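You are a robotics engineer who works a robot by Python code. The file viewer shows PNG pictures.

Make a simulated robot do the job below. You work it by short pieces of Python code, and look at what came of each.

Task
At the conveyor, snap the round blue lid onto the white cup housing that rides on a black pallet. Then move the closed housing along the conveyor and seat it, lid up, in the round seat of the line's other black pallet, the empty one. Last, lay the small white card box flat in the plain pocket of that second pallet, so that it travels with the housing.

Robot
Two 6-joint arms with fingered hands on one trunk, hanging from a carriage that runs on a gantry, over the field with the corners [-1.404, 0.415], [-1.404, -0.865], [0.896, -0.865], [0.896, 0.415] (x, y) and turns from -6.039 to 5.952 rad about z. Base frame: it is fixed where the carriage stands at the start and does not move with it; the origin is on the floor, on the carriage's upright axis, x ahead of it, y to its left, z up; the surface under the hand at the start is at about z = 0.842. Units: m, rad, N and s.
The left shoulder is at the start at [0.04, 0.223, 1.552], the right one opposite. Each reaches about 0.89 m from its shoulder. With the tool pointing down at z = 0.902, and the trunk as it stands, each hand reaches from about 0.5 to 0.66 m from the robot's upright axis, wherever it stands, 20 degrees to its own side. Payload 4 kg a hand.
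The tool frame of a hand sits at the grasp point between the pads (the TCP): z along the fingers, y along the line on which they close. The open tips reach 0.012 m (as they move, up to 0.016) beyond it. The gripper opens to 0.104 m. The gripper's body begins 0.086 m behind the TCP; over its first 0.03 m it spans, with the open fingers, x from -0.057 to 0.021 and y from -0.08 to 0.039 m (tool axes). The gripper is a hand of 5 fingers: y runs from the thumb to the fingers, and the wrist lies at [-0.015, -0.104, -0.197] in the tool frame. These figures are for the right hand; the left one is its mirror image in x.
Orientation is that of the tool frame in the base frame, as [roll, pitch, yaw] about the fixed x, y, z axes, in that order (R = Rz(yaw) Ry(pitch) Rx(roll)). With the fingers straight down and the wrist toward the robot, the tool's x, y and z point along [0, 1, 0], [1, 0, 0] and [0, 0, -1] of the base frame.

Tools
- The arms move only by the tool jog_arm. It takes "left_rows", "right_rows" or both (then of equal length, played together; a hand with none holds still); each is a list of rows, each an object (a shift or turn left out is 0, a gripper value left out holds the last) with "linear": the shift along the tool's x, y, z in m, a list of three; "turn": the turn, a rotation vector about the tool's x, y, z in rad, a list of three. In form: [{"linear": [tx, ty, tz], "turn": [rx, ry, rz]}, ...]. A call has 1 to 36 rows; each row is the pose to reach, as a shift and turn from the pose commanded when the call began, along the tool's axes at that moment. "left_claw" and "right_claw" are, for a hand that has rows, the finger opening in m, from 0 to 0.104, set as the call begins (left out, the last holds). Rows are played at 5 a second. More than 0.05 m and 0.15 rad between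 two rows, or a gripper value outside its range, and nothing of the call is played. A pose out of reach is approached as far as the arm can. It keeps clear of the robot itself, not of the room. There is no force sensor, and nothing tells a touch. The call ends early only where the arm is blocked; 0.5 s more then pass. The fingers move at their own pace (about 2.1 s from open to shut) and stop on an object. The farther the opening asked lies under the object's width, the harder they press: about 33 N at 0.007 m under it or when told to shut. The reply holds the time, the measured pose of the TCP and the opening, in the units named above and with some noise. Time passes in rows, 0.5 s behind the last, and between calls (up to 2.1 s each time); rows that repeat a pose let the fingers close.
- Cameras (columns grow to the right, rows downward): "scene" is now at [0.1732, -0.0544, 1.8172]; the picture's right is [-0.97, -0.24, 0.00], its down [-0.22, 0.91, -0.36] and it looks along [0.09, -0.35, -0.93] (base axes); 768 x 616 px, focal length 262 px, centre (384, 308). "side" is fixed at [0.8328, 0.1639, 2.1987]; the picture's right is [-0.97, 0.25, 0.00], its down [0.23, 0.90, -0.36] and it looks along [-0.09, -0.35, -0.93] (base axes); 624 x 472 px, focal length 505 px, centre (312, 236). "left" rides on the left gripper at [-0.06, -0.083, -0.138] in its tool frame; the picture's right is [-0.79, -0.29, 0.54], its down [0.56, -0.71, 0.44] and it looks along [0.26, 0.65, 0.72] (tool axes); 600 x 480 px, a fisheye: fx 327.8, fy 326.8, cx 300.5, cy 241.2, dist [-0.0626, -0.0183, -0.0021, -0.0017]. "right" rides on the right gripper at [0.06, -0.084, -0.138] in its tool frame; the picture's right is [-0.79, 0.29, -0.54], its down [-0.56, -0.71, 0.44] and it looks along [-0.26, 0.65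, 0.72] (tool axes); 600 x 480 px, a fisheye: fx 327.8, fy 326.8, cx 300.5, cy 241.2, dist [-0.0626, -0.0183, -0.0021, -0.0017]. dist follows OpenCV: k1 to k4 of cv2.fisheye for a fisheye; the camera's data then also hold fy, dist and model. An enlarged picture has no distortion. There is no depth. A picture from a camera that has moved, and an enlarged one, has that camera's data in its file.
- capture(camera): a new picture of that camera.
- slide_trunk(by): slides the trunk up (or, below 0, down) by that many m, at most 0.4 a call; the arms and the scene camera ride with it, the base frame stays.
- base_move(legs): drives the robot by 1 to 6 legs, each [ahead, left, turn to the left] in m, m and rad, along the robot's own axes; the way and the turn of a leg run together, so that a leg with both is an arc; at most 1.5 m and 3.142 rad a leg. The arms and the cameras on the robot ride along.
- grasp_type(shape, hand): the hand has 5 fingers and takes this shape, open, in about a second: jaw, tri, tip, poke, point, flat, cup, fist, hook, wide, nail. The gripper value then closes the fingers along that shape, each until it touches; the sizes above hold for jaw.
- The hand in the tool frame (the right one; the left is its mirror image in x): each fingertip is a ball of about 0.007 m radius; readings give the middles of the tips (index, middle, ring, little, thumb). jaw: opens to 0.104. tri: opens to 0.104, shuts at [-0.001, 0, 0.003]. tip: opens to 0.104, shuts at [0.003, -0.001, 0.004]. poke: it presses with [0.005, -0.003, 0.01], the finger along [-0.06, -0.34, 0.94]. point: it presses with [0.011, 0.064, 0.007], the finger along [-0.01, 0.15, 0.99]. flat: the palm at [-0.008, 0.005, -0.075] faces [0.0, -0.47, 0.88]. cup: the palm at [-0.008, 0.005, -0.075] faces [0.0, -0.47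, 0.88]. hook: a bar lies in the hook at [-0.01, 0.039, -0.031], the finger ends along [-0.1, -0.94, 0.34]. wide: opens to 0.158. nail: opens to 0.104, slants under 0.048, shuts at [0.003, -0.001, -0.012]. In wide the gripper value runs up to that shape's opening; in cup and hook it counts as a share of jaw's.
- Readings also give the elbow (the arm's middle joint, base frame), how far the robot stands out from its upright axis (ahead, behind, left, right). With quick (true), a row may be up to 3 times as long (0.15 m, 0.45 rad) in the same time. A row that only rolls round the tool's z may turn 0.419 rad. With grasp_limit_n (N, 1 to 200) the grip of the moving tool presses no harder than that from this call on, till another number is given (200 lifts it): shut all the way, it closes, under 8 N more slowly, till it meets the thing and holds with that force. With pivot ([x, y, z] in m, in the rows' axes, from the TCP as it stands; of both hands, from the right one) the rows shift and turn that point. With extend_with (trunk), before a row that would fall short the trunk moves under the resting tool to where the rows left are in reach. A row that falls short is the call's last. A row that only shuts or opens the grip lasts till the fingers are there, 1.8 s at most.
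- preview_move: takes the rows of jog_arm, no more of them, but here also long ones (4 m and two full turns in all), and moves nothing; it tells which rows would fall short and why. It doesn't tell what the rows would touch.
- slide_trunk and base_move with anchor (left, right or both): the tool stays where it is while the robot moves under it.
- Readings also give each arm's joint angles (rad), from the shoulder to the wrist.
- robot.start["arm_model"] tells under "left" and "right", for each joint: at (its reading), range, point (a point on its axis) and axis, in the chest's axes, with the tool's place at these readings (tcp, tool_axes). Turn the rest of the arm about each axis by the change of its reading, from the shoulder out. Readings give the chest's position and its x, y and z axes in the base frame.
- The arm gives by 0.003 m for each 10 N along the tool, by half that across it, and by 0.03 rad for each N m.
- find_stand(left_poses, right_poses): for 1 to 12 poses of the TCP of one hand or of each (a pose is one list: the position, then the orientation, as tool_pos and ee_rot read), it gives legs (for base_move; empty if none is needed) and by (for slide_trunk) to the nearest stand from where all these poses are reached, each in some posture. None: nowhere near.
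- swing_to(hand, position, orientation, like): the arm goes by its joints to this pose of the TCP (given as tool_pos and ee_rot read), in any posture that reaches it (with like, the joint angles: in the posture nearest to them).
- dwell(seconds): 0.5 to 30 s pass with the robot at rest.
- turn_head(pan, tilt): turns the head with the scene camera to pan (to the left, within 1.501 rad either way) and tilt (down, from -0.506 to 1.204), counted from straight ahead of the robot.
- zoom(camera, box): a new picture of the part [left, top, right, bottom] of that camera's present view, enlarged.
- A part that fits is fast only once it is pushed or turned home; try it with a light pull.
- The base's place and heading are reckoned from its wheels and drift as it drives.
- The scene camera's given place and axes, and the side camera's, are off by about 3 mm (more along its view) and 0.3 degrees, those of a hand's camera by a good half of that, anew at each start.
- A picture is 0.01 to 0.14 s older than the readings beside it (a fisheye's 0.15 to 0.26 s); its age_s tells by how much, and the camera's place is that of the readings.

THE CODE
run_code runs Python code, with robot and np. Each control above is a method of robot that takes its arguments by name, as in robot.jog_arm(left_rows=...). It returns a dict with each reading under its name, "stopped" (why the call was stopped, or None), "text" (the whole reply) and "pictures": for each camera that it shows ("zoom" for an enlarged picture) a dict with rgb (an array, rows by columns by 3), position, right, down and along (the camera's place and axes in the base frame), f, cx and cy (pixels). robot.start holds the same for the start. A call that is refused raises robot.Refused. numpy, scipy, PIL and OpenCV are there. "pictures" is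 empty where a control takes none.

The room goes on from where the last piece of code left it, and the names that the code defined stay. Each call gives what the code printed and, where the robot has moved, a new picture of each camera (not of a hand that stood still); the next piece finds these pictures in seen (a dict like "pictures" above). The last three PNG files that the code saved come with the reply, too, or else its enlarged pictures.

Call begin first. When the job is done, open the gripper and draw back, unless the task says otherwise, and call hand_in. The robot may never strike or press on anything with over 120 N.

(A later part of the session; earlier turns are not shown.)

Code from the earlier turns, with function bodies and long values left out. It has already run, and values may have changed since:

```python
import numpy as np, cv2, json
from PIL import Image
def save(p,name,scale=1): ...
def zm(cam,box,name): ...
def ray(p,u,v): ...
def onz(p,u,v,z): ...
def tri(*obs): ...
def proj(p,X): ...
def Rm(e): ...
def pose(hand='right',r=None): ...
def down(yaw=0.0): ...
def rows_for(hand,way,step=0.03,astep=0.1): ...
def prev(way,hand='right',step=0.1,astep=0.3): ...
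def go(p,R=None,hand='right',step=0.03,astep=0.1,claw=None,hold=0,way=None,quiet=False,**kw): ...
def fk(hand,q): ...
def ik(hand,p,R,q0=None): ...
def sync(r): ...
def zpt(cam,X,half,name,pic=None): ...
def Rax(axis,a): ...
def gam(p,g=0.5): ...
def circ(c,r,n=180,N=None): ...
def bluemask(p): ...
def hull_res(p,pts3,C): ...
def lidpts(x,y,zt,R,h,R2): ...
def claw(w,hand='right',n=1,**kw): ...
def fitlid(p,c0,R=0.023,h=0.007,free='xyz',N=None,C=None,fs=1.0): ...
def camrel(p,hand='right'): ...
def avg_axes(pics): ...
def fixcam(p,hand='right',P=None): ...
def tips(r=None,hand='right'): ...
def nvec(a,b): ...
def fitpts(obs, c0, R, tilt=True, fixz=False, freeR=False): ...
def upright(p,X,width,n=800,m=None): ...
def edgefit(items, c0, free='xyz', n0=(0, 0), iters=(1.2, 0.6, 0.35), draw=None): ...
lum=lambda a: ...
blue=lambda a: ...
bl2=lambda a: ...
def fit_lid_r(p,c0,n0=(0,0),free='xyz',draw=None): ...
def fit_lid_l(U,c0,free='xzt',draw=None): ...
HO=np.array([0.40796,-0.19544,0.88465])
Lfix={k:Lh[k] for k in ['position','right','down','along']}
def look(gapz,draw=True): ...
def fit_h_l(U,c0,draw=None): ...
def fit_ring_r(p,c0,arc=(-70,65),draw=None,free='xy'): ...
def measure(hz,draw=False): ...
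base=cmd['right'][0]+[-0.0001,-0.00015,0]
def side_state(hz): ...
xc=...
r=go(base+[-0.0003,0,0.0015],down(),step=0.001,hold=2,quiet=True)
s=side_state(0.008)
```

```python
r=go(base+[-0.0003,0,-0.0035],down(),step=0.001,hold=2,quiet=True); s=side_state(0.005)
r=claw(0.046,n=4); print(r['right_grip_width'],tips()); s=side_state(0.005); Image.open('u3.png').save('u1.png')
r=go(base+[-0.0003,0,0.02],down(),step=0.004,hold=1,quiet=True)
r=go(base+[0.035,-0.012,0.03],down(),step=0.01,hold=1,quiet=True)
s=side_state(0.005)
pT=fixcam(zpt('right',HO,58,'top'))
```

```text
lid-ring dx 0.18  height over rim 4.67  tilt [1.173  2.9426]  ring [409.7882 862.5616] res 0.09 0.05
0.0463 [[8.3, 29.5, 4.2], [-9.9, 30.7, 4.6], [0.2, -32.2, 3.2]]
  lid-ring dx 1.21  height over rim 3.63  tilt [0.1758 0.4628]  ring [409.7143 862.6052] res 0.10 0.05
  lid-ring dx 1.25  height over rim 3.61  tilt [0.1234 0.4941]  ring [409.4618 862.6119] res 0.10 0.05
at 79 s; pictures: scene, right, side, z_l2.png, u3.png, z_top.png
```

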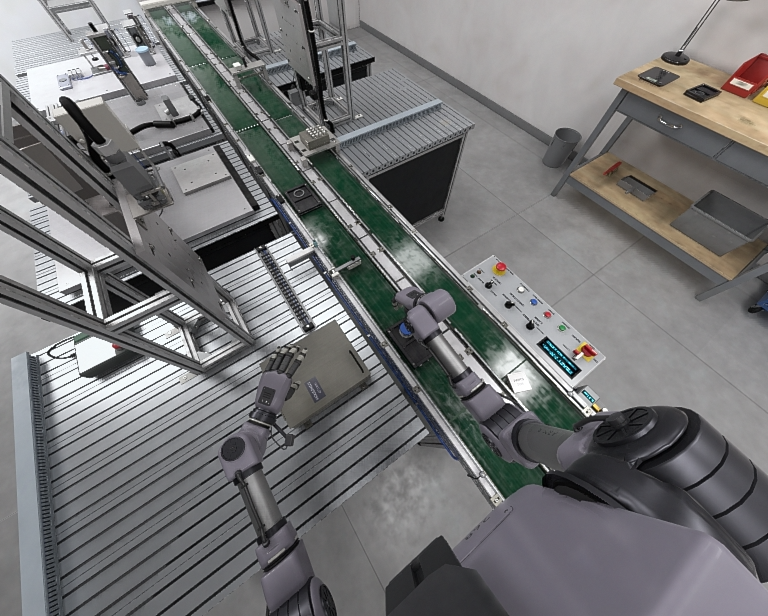

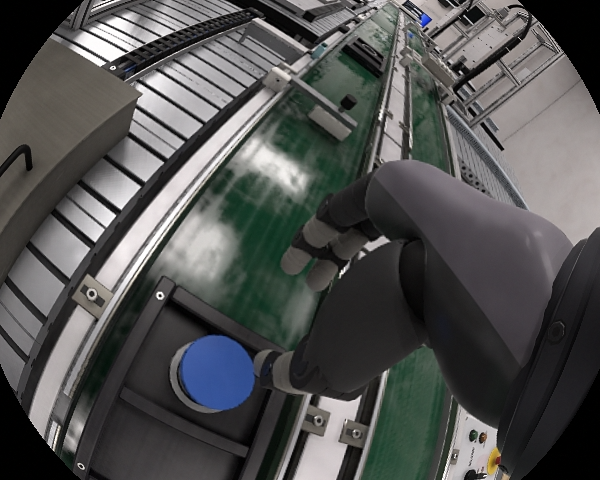

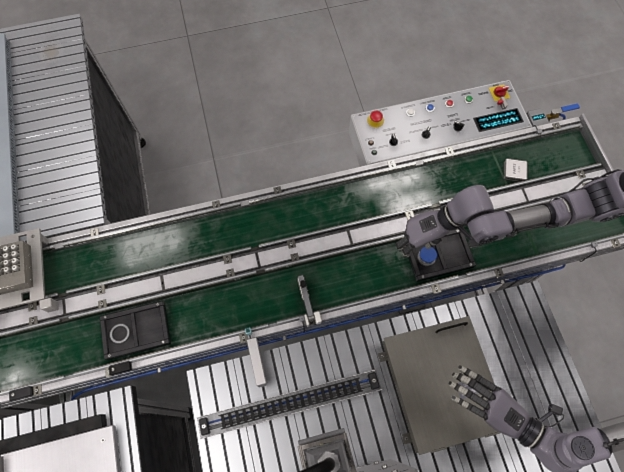

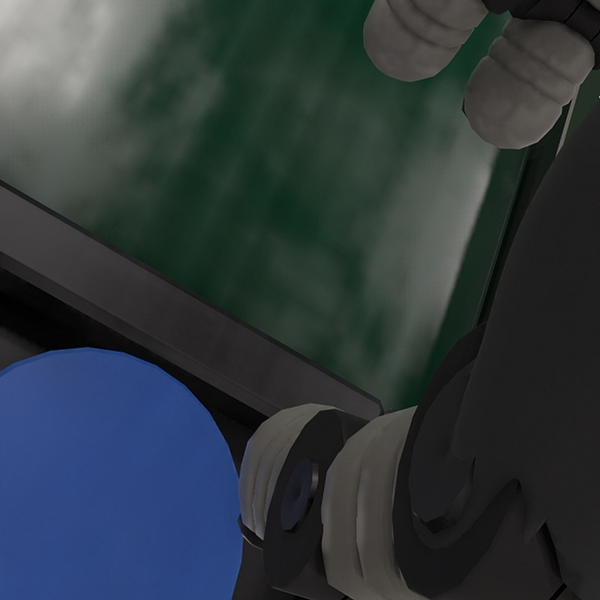

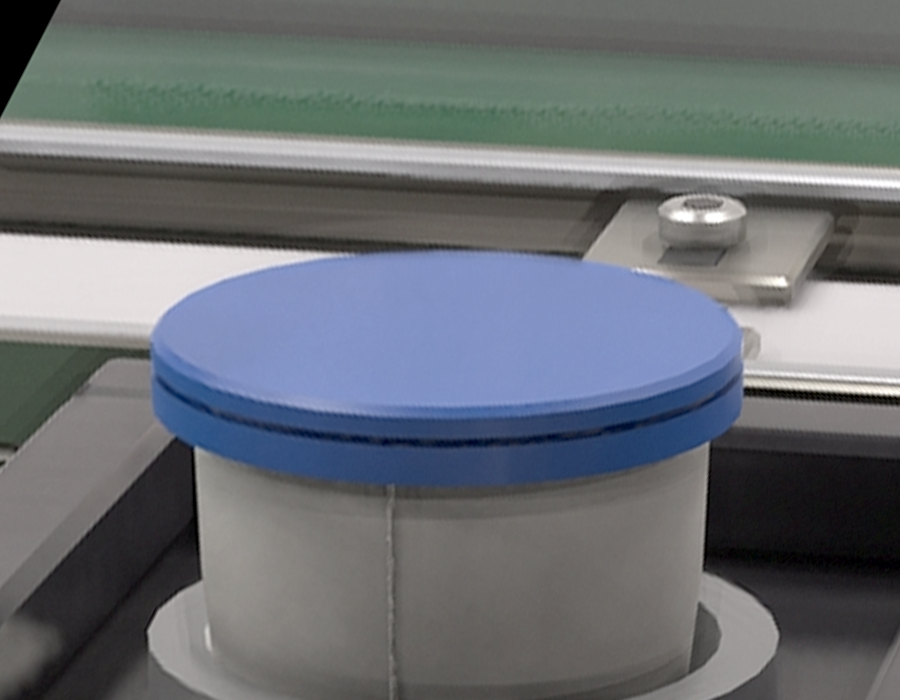

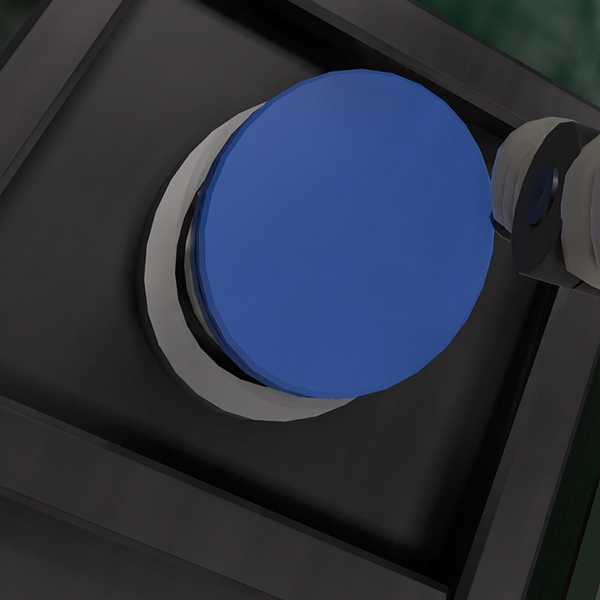

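```python
vt,e=edgefit([(pT,bl2,[(0.0229,0.0005,-150,-92,-1),(0.0229,0.0005,92,150,-1),(0.023,0.006,-70,70,-1)])],[0.409,-0.1955,0.8883],free='xyz',draw='t',iters=(2,1,0.5,0.3)); print(vt,e)
vt,e=edgefit([(pT,bl2,[(0.0229,0.0005,-150,-92,-1),(0.0229,0.0005,92,150,-1),(0.023,0.006,-70,70,-1)])],[0.409,-0.1955,0.8883],free='xy',iters=(2,1,0.5,0.3)); print(vt,e)
gg,e=fit_ring_r(pT,[0.408,-0.1953,0.863],arc=(-80,80)); print(gg,e)
r=claw(0.0,n=4,grasp_limit_n=8); print(r['right_grip_width'],tips())
r=go((0.411,-0.1945,0.906),down(),step=0.008,hold=2); print(tips())
s=side_state(0.0036)
```

```text
[ 409.1604 -194.5     891.6379    0.        0.        0.    ] 0.05645880624127693
[ 409.6172 -195.7368  888.3       0.        0.        0.    ] 0.05737307218782388
[ 408.4786 -195.3105  863.        0.        0.        0.    ] 0.040530344821846635
0.0 [[5.8, 4.6, 3.5], [-10.1, 1.6, 2.8], [0.1, -4.1, 2.1]]
right pos [ 0.4117 -0.1949  0.9054] err mm [ 0.7 -0.4 -0.6] rot err [ 0.      0.0016 -0.0008] grip 0.0 chest [-0.0407, 0.099, 1.4546]
[[5.8, 4.6, 3.5], [-10.1, 1.6, 2.8], [0.1, -4.1, 2.1]]
  lid-ring dx 1.24  height over rim 3.60  tilt [0.0405 0.2869]  ring [410.0156 862.7472] res 0.08 0.05
at 84 s; pictures: scene, right, side, z_Lh.png, z_l2.png, u3.png
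```

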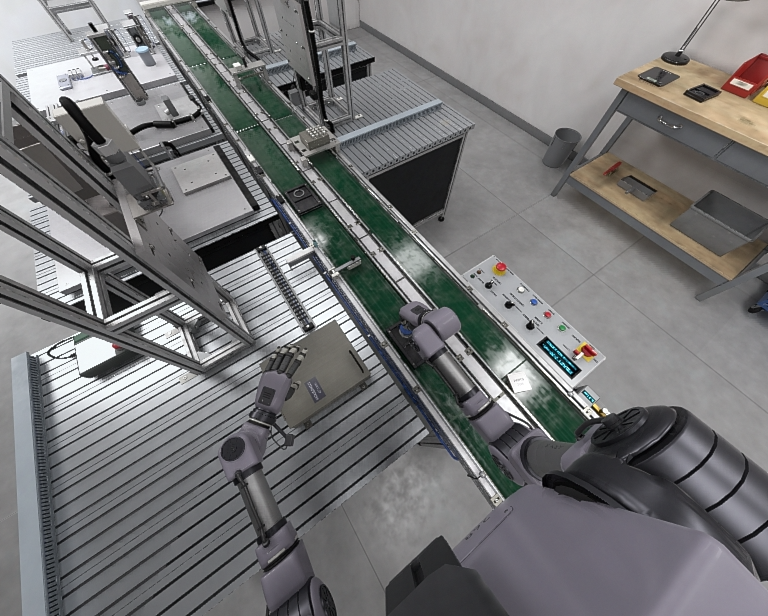

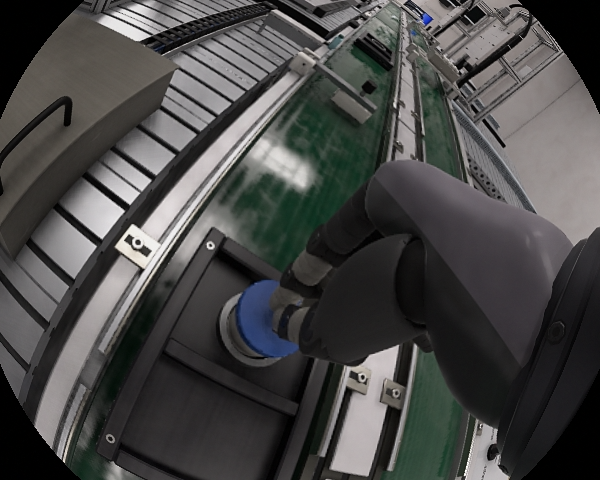

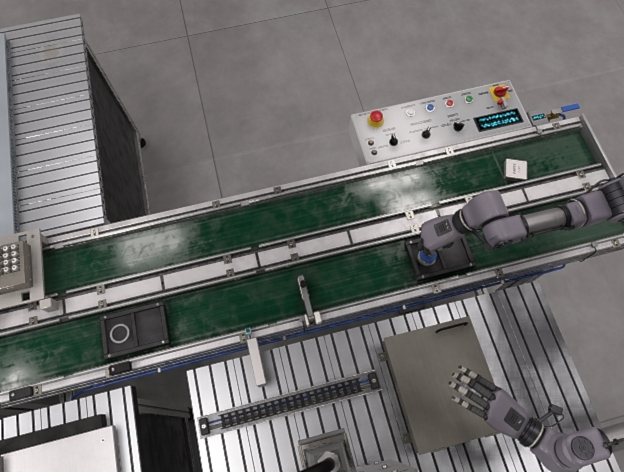

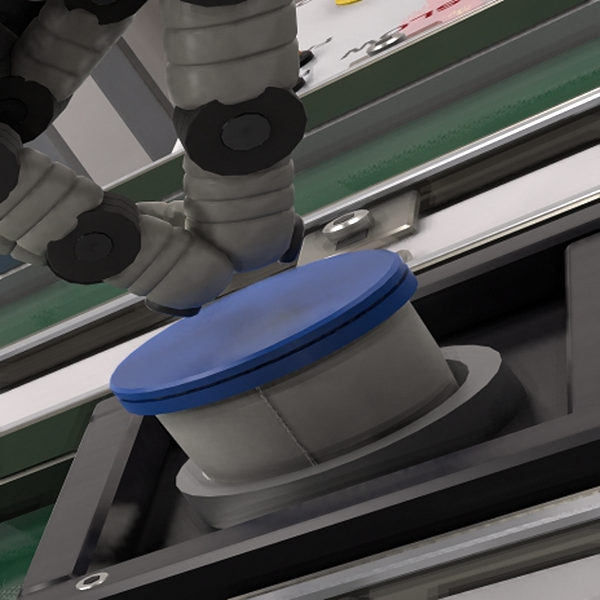

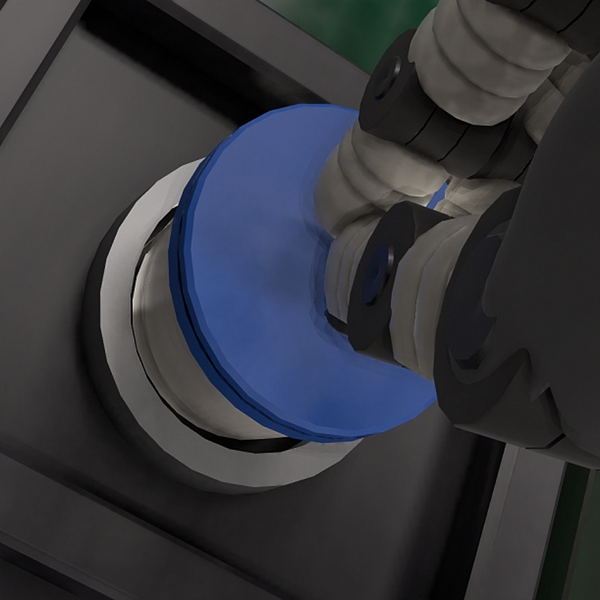

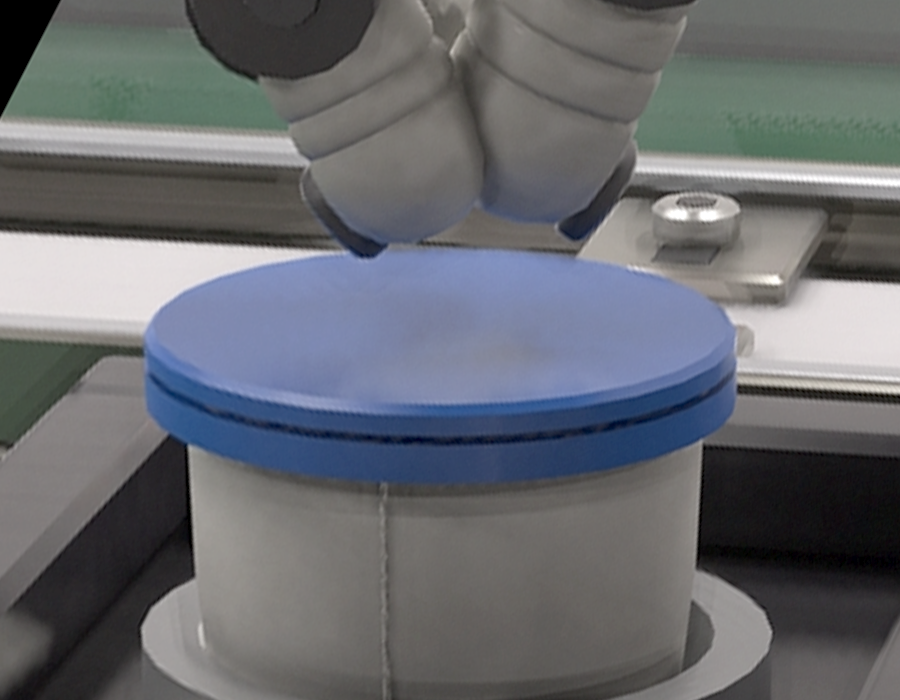

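```python
pb=np.array([0.412,-0.1945,0.898])
r=go(pb+[0,0,0.001],down(),step=0.003,hold=1,quiet=True); print(r['right_tool_pos'],tips()); s=side_state(0.0036)
for k in [3,6,9,12]:
    r=go(pb+[-0.00042*(k-1),0,-0.001*k],down(),step=0.0015,hold=1,quiet=True); print(k,r['right_tool_pos'],r['right_ee_rot'],tips())
    s=side_state(max(0.0025,(s[1]-0.1)/1e3))
    if r['stopped'] or abs(s[0]-1.2)>1.2 or abs(s[2])>4: break
```

```text
[0.4117, -0.1928, 0.8986] [[5.8, 4.6, 3.5], [-10.1, 1.6, 2.8], [0.1, -4.1, 2.1]]
  lid-ring dx 1.30  height over rim 3.58  tilt [-0.1002  0.3369]  ring [409.5641 862.7298] res 0.11 0.07
3 [0.4122, -0.1928, 0.8982] [3.14, 0.0, 1.571] [[5.8, 3.2, 3.8], [-10.1, 1.6, 2.8], [0.0, -6.0, 1.7]]
  lid-ring dx 1.10  height over rim 3.61  tilt [0.1231 0.2467]  ring [409.4232 862.4632] res 0.09 0.05
6 [0.4121, -0.1929, 0.8981] [3.137, -0.002, 1.571] [[5.8, 3.2, 3.8], [-10.1, 1.6, 2.8], [-0.3, -4.8, 1.9]]
  lid-ring dx 1.26  height over rim 3.65  tilt [-0.024   0.6598]  ring [409.2164 862.2158] res 0.08 0.06
9 [0.4133, -0.195, 0.898] [3.132, -0.006, 1.572] [[5.8, 3.2, 3.8], [-10.1, 1.6, 2.8], [-0.3, -4.8, 1.9]]
  lid-ring dx 1.27  height over rim 3.73  tilt [-0.1964  0.9405]  ring [408.885  862.1181] res 0.08 0.05
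12 [0.4133, -0.1951, 0.8979] [3.13, -0.006, 1.572] [[6.0, 3.6, 3.0], [-10.1, 1.6, 2.8], [-0.3, -4.8, 1.9]]
  lid-ring dx 1.25  height over rim 3.63  tilt [-0.0255  0.4916]  ring [408.6571 861.9304] res 0.08 0.05
at 89 s; pictures: scene, right, side, z_Lh.png, z_l2.png, u3.png
```

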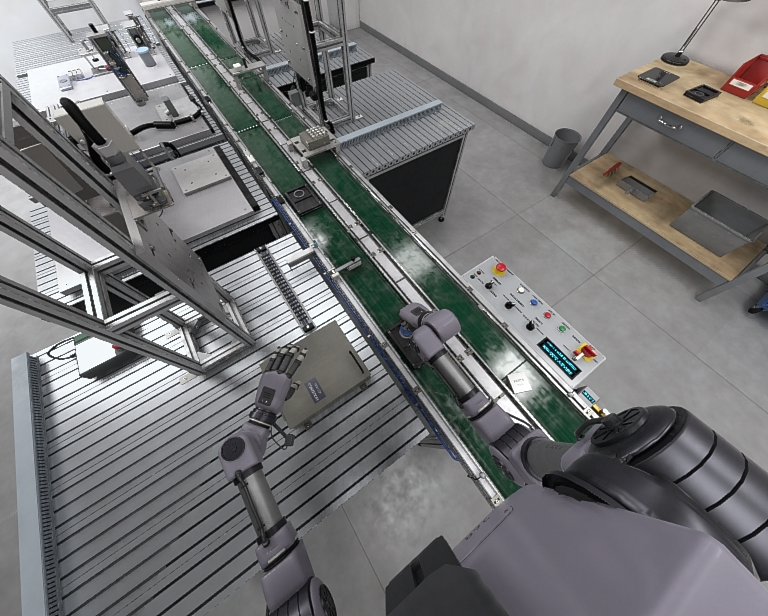

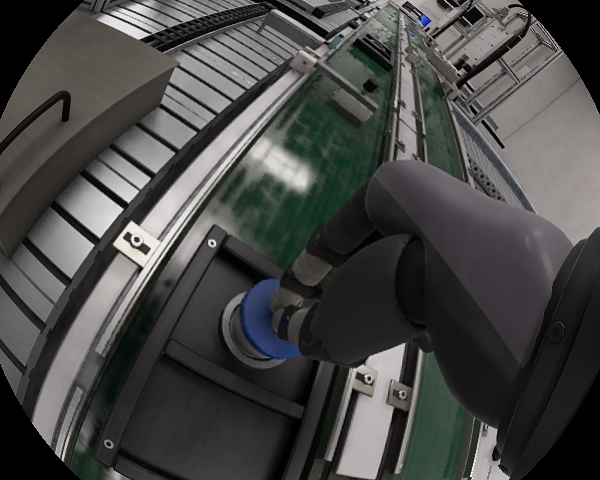

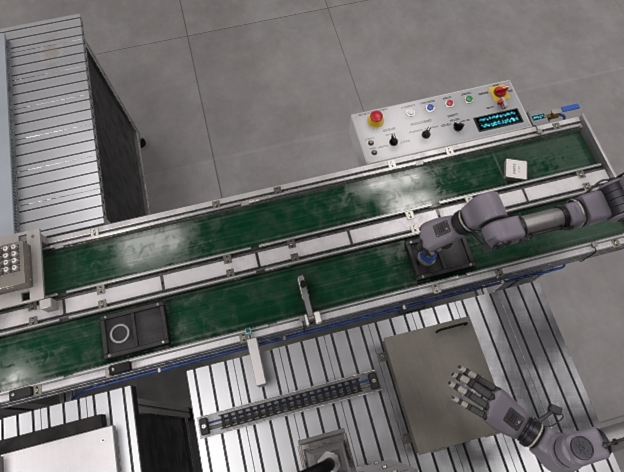

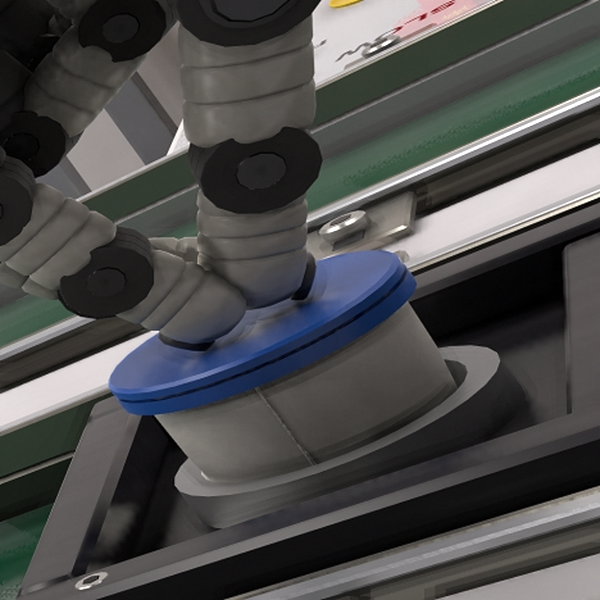

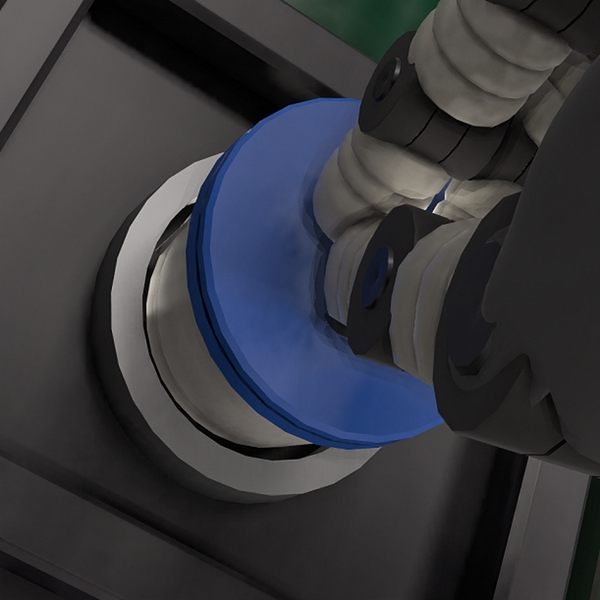

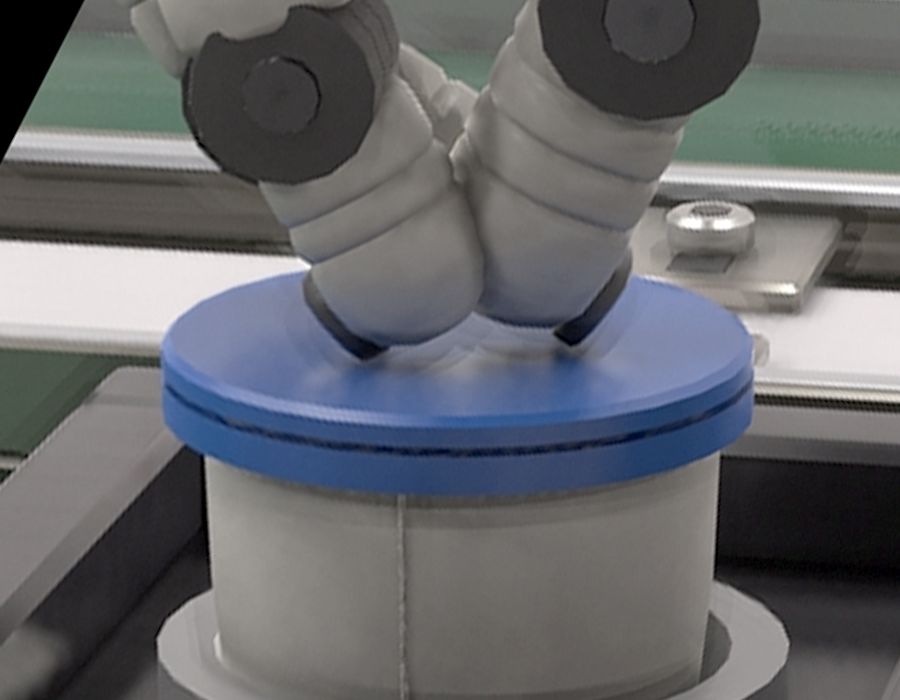

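```python
r=go(None,way=[(pb+[0,0,0.0],down()),(pb+[0,0,0.014],down())],step=0.003,hold=1,quiet=True)
r=claw(0.058,n=4); s=side_state(0.0036)
r=go((0.4112,-0.1952,0.8893),down(),step=0.005,hold=2); print(tips()); s=side_state(0.0036); Image.open('u3.png').save('u1.png')
```

```text
lid-ring dx 0.21  height over rim 4.05  tilt [-0.013   0.3616]  ring [409.684  862.5525] res 0.09 0.07
right pos [ 0.4111 -0.1956  0.8897] err mm [-0.1 -0.4  0.4] rot err [-0.      0.0016  0.0012] grip 0.0567 chest [-0.0392, 0.0981, 1.4556]
[[9.4, 36.5, 3.9], [-9.0, 35.3, 3.7], [-0.3, -36.7, 3.7]]
  lid-ring dx 0.21  height over rim 4.02  tilt [0.0849 0.3019]  ring [409.7758 862.6383] res 0.09 0.05
at 95 s; pictures: scene, right, side, z_l2.png, u3.png, u1.png
```

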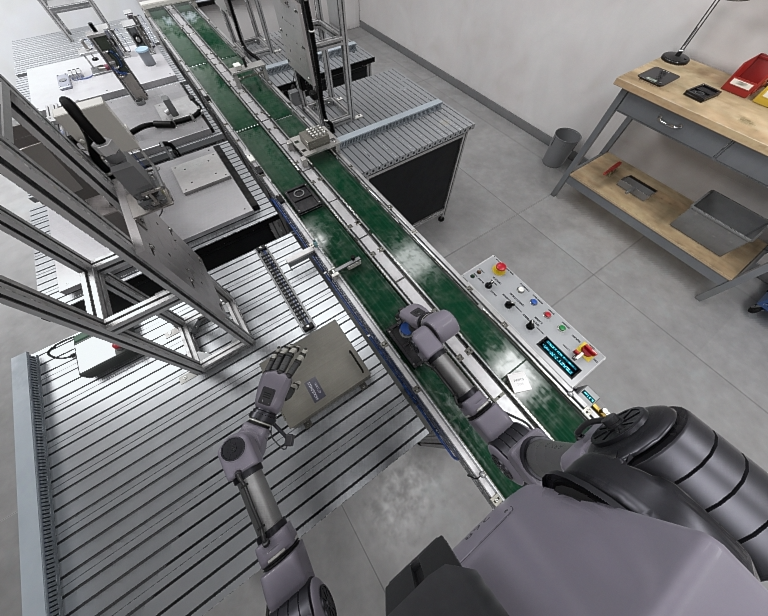

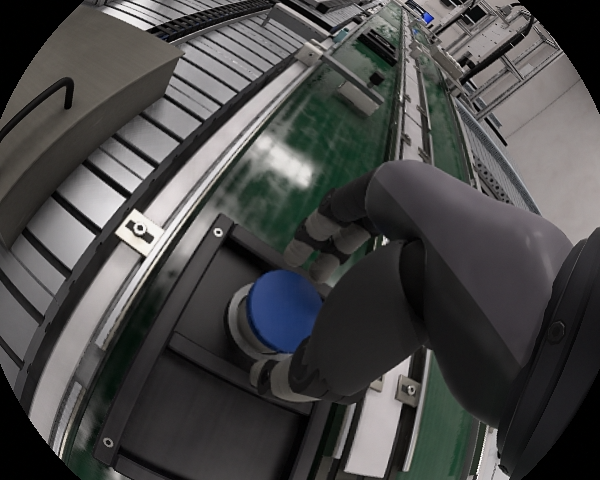

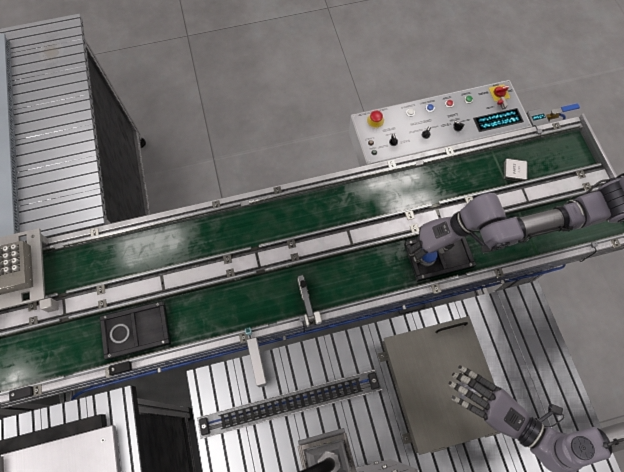

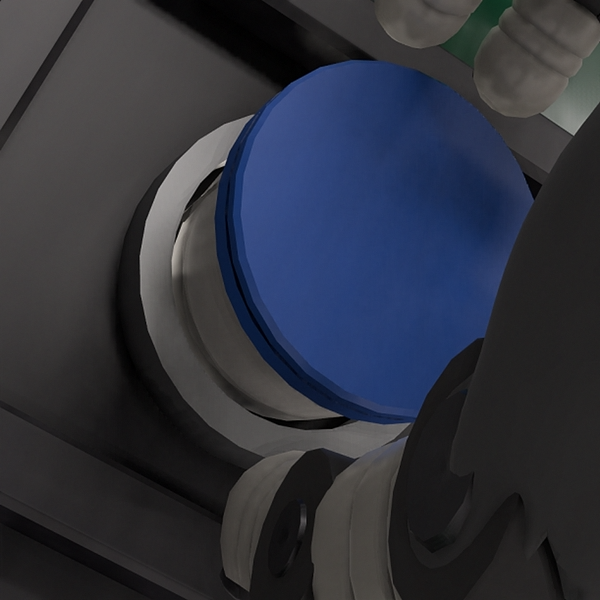

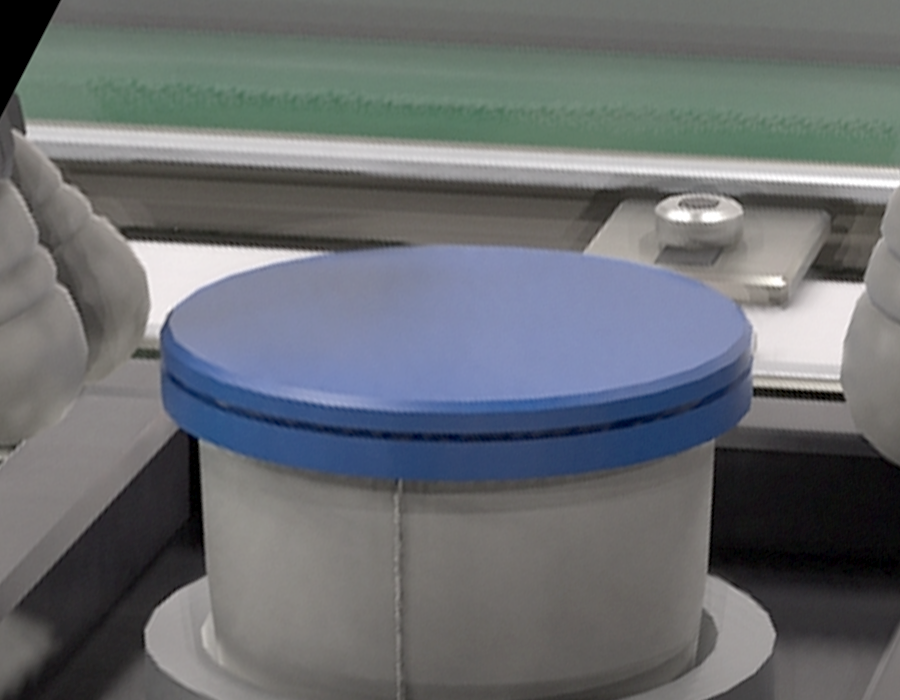

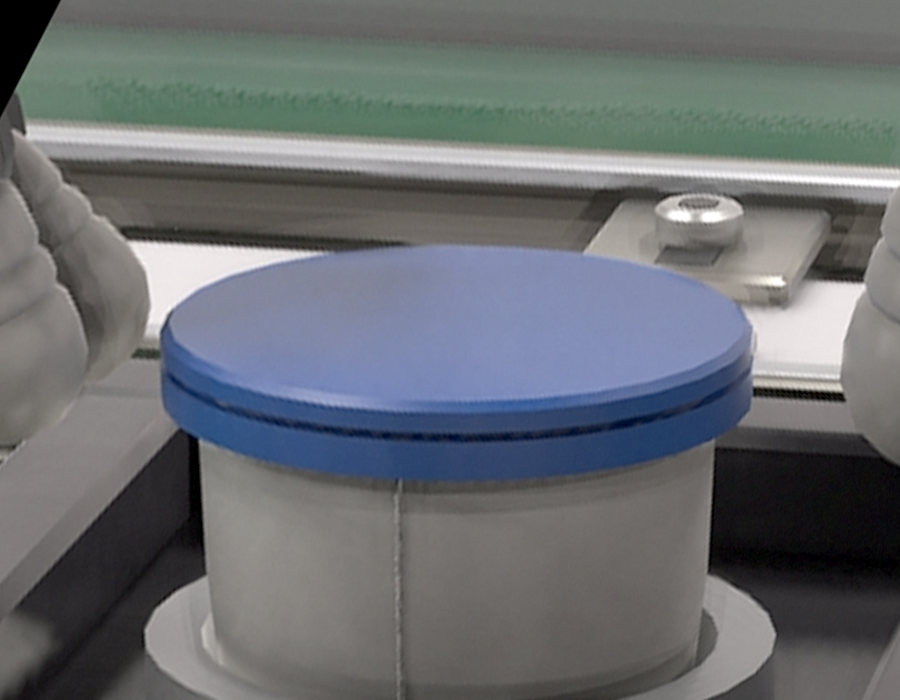

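```python
r=claw(0.0,n=6,grasp_limit_n=8); print(r['right_grip_width'],tips()); s=side_state(0.004); Image.open('u3.png').save('u1.png')
r=go((0.4112,-0.1952,0.8953),down(),step=0.0015,hold=2); print(tips()); s=side_state(0.0095)
Image.open('u1.png').save('u2.png')
```

```text
0.0391 [[7.8, 26.5, 3.8], [-10.1, 24.6, 3.6], [0.3, -30.0, 3.0]]
  lid-ring dx -1.78  height over rim 4.74  tilt [-2.8579 -2.0112]  ring [409.6317 862.6168] res 0.09 0.05
right pos [ 0.411  -0.1952  0.8941] err mm [-0.2  0.  -1.2] rot err [-0.      0.0016  0.0012] grip 0.0391 chest [-0.0391, 0.0981, 1.4556]
[[7.8, 26.5, 3.8], [-10.1, 24.6, 3.6], [0.3, -30.0, 3.0]]
  lid-ring dx -1.79  height over rim 10.77  tilt [-2.2901 -2.1034]  ring [409.7339 862.6364] res 0.07 0.05
at 98 s; pictures: scene, right, side, z_l2.png, u3.png, u2.png
```

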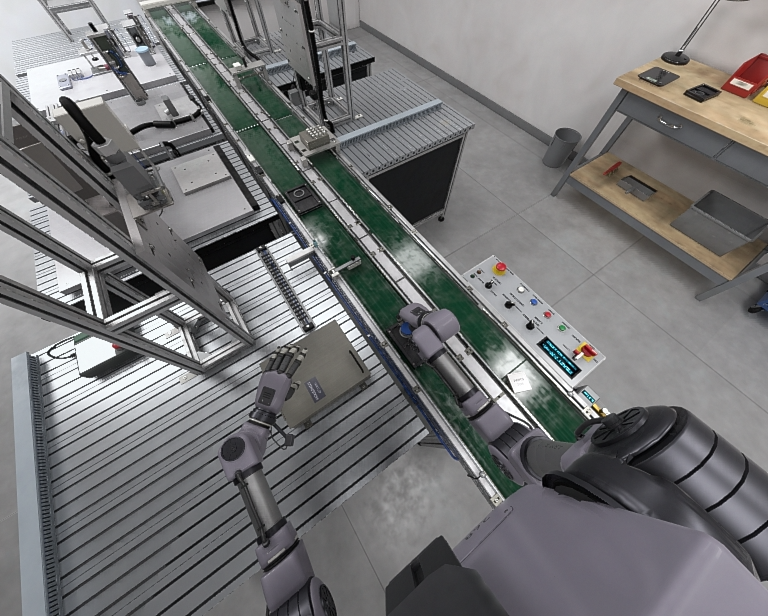

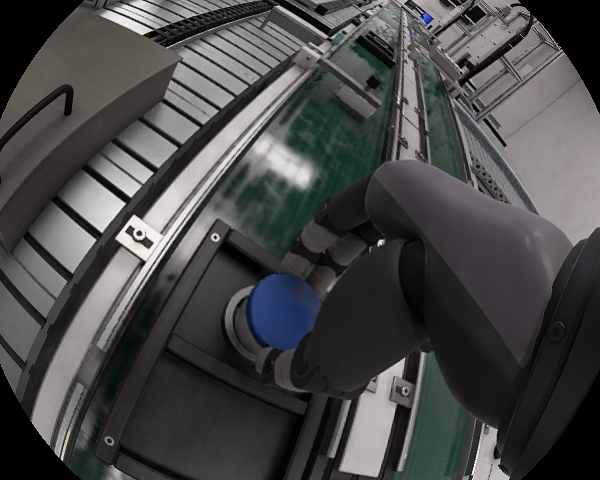

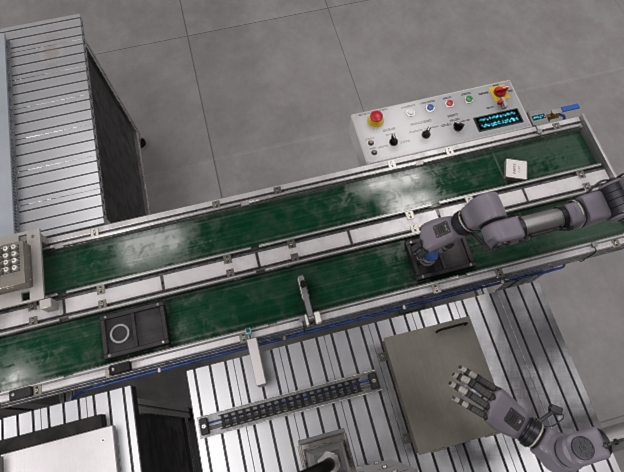

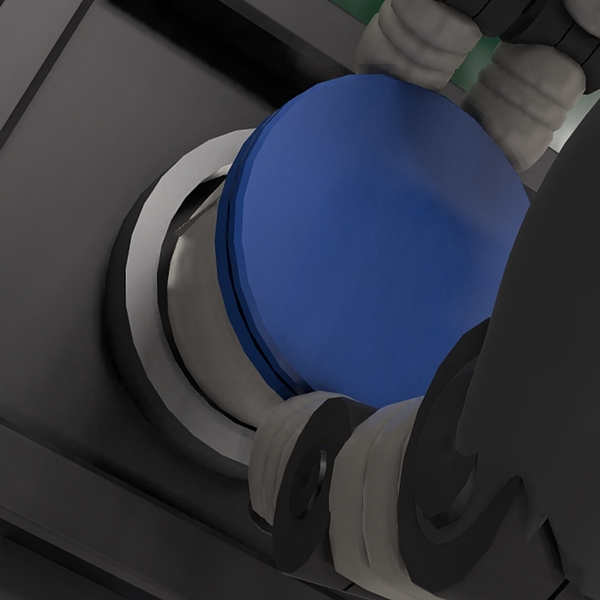

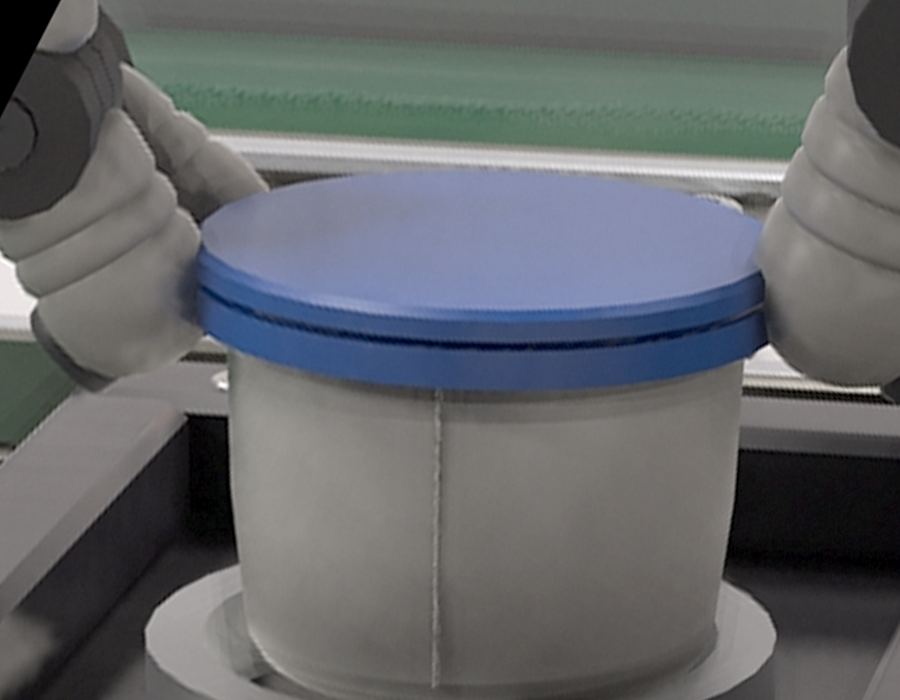

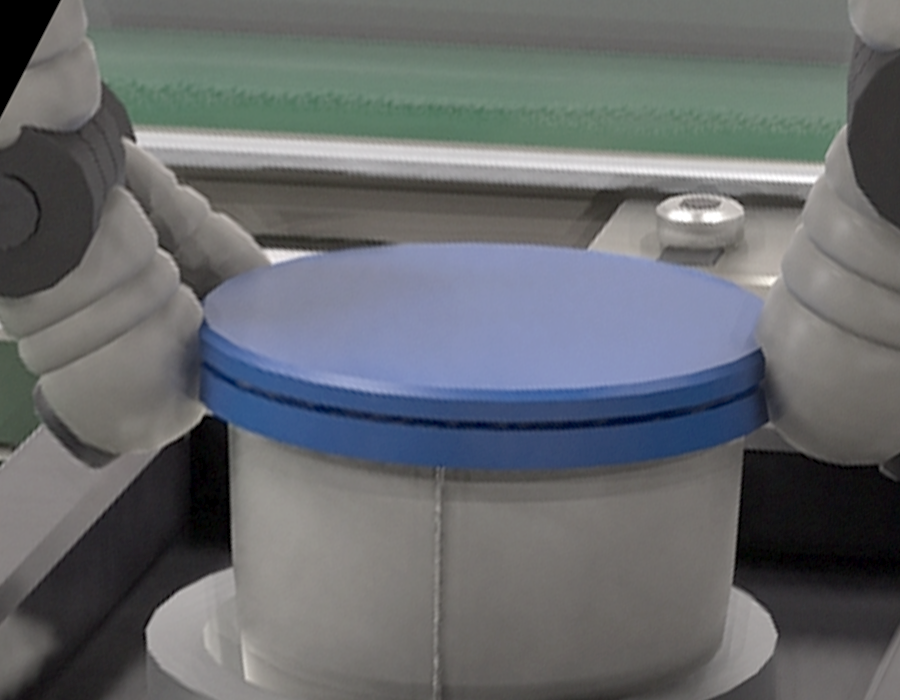

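```python
r=go((0.4112,-0.1952,0.935),down(),step=0.004,hold=2); print(tips())
L=zpt('left',[0.408,-0.195,0.915],26,'Lh'); L=dict(L); L.update(Lfix); Uc=upright(L,[0.408,-0.195,0.915],0.08,900,800); save(gam(Uc,0.7),'u1.png')
vl,e=fit_lid_l(Uc,[0.4079,-0.196,0.9345]); print(vl,e)
a=zm('side',[235,265,335,395],'st_s')
b=zm('scene',[275,230,375,310],'st_c')
```

```text
right pos [ 0.411  -0.1949  0.9348] err mm [-0.2  0.3 -0.2] rot err [-0.      0.0016  0.0012] grip 0.0388 chest [-0.0391, 0.0981, 1.4556]
[[7.8, 26.5, 3.8], [-10.1, 24.6, 3.6], [0.3, -30.0, 3.0]]
[ 408.2245 -196.      933.6537   -1.879    -1.5976    0.    ] 0.03549449407519231
at 101 s; pictures: scene, right, side, u1.png, z_st_s.png, z_st_c.png
```

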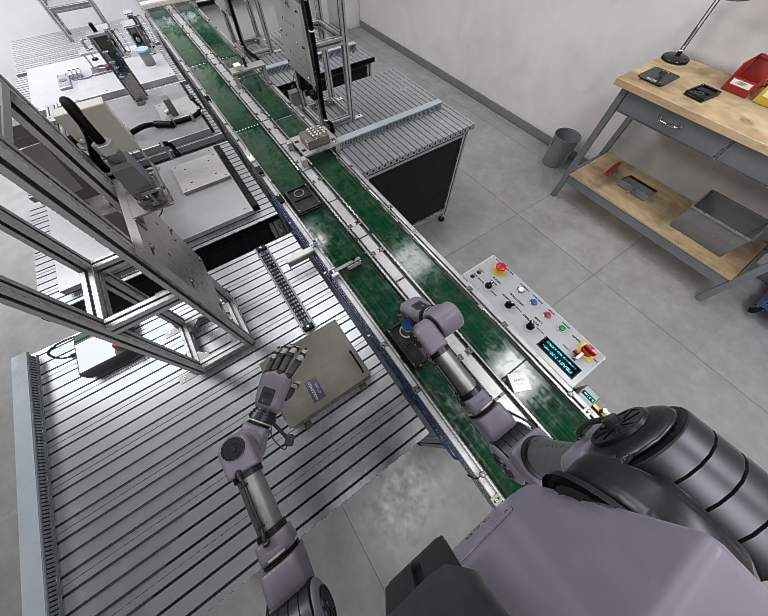

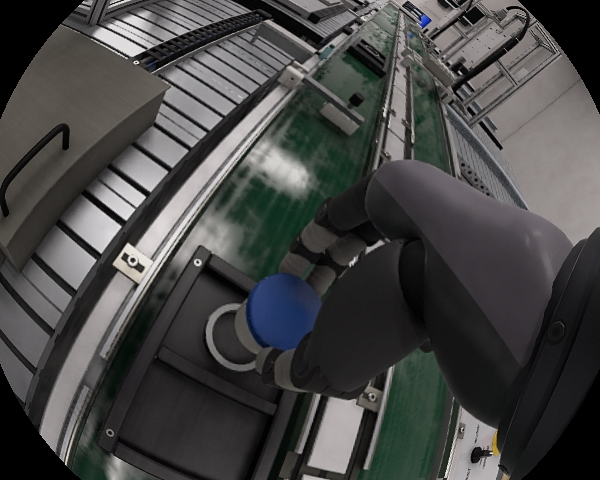

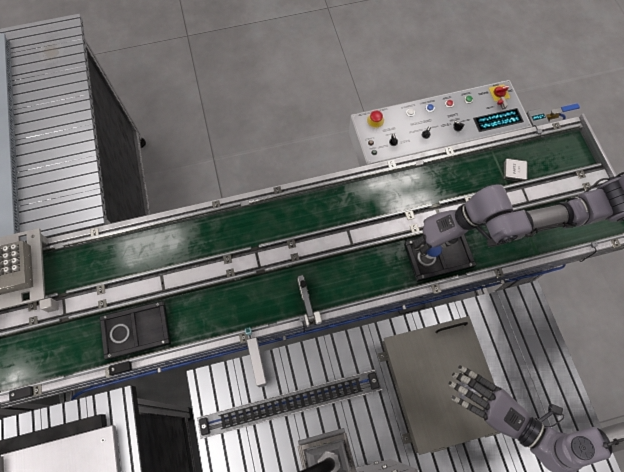

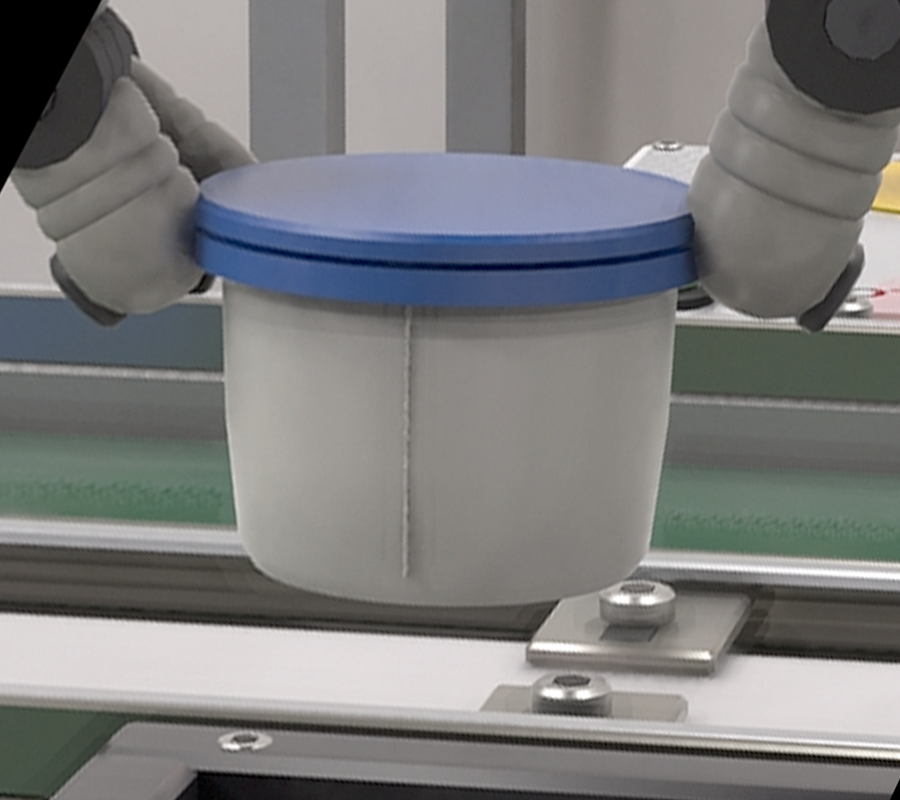

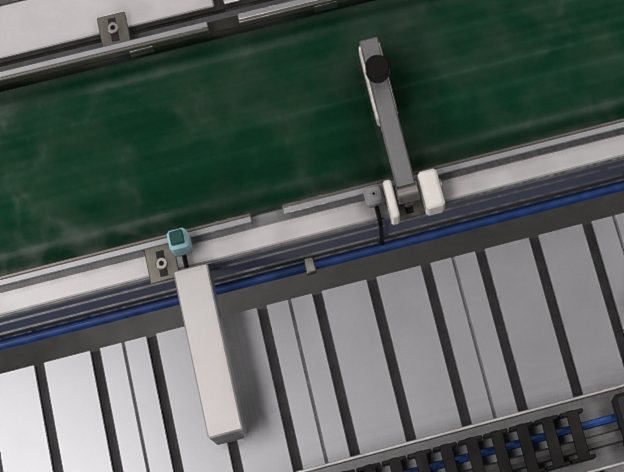

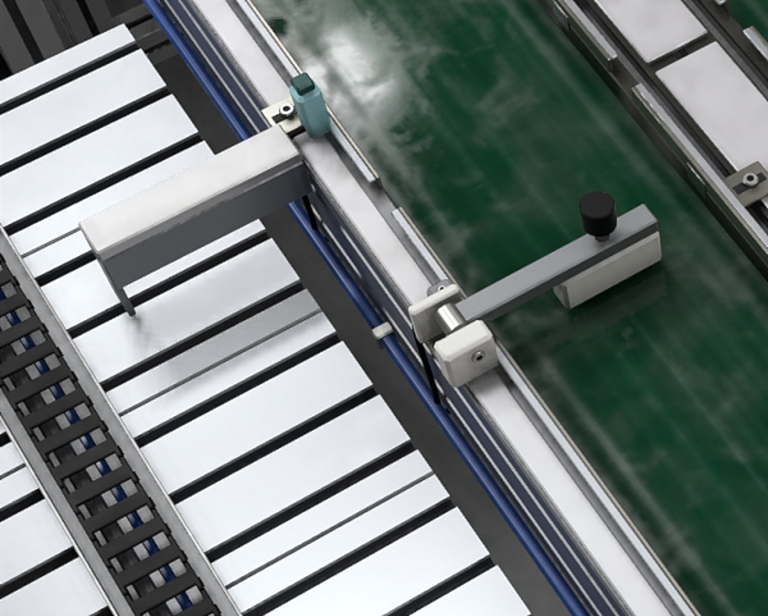

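```python
print('knob',tri((a,377,67),(b,597,205))); print('teal',tri((a,177,236),(b,302,81))); print('block',tri((a,430,190),(b,462,345))); print('bar',tri((a,206,265),(b,277,125)))
held_tilt=vl[3:5].copy()
pH=fixcam(zm('right',[205,255,335,385],'l2')); vr,e=fit_lid_r(pH,[0.4064,-0.1962,0.9343],held_tilt,free='xy',draw='hh'); print(vr,e)
r=go(None,way=[((0.4112,-0.1952,1.0),down()),((0.46,-0.19,1.01),down())],step=0.012,hold=1); print(tips())
way=[((0.44,0.25,1.06),Rax([0,0,1],-0.5)@Rax([0,1,0],-0.4)@down()),((0.36,0.36,1.12),down())]
t=prev(way,'left'); print(t)
if 'every row' in t: r=go(None,way=way,hand='left')
print(r['stands out'],r['left_elbow'],r['right_elbow'],r['robot x, y, heading'])
```

```text
knob (array([ 0.7667, -0.1941,  0.9151]), [2.5, 2.5])
teal (array([ 0.9329, -0.1118,  0.9039]), [2.0, 2.0])
block (array([ 0.7504, -0.1025,  0.8872]), [1.8, 1.8])
bar (array([ 0.9176, -0.0879,  0.8995]), [2.2, 2.2])
[ 406.6504 -195.7655  934.3      -1.879    -1.5976    0.    ] 0.040498610405647374
right pos [ 0.4595 -0.1905  1.009 ] err mm [-0.5 -0.5 -1. ] rot err [-0.      0.0036  0.0012] grip 0.0388 chest [-0.0392, 0.0981, 1.4556]
[[7.8, 26.5, 3.8], [-10.1, 24.6, 3.6], [0.3, -30.0, 3.0]]
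every row is in reach
left fingertips at the last pose, as now bent (base frame): [[0.418, 0.349, 1.118], [0.419, 0.37, 1.117], [0.419, 0.391, 1.121], [0.415, 0.415, 1.139], [0.301, 0.36, 1.119]]
left pos [0.3599 0.3605 1.1224] err mm [-0.1  0.5  2.4] rot err [ 0.003  -0.0026  0.0022] grip 0.1036 chest [-0.0391, 0.0981, 1.4556]
[0.561, 0.094, 0.325, 0.351] [0.0299, 0.2984, 1.1126] [0.0577, -0.1469, 1.1163] [-0.0358, 0.0955, -0.003]
at 106 s; pictures: scene, right, left, side, z_l2.png, hh0.png, hh1.png
```

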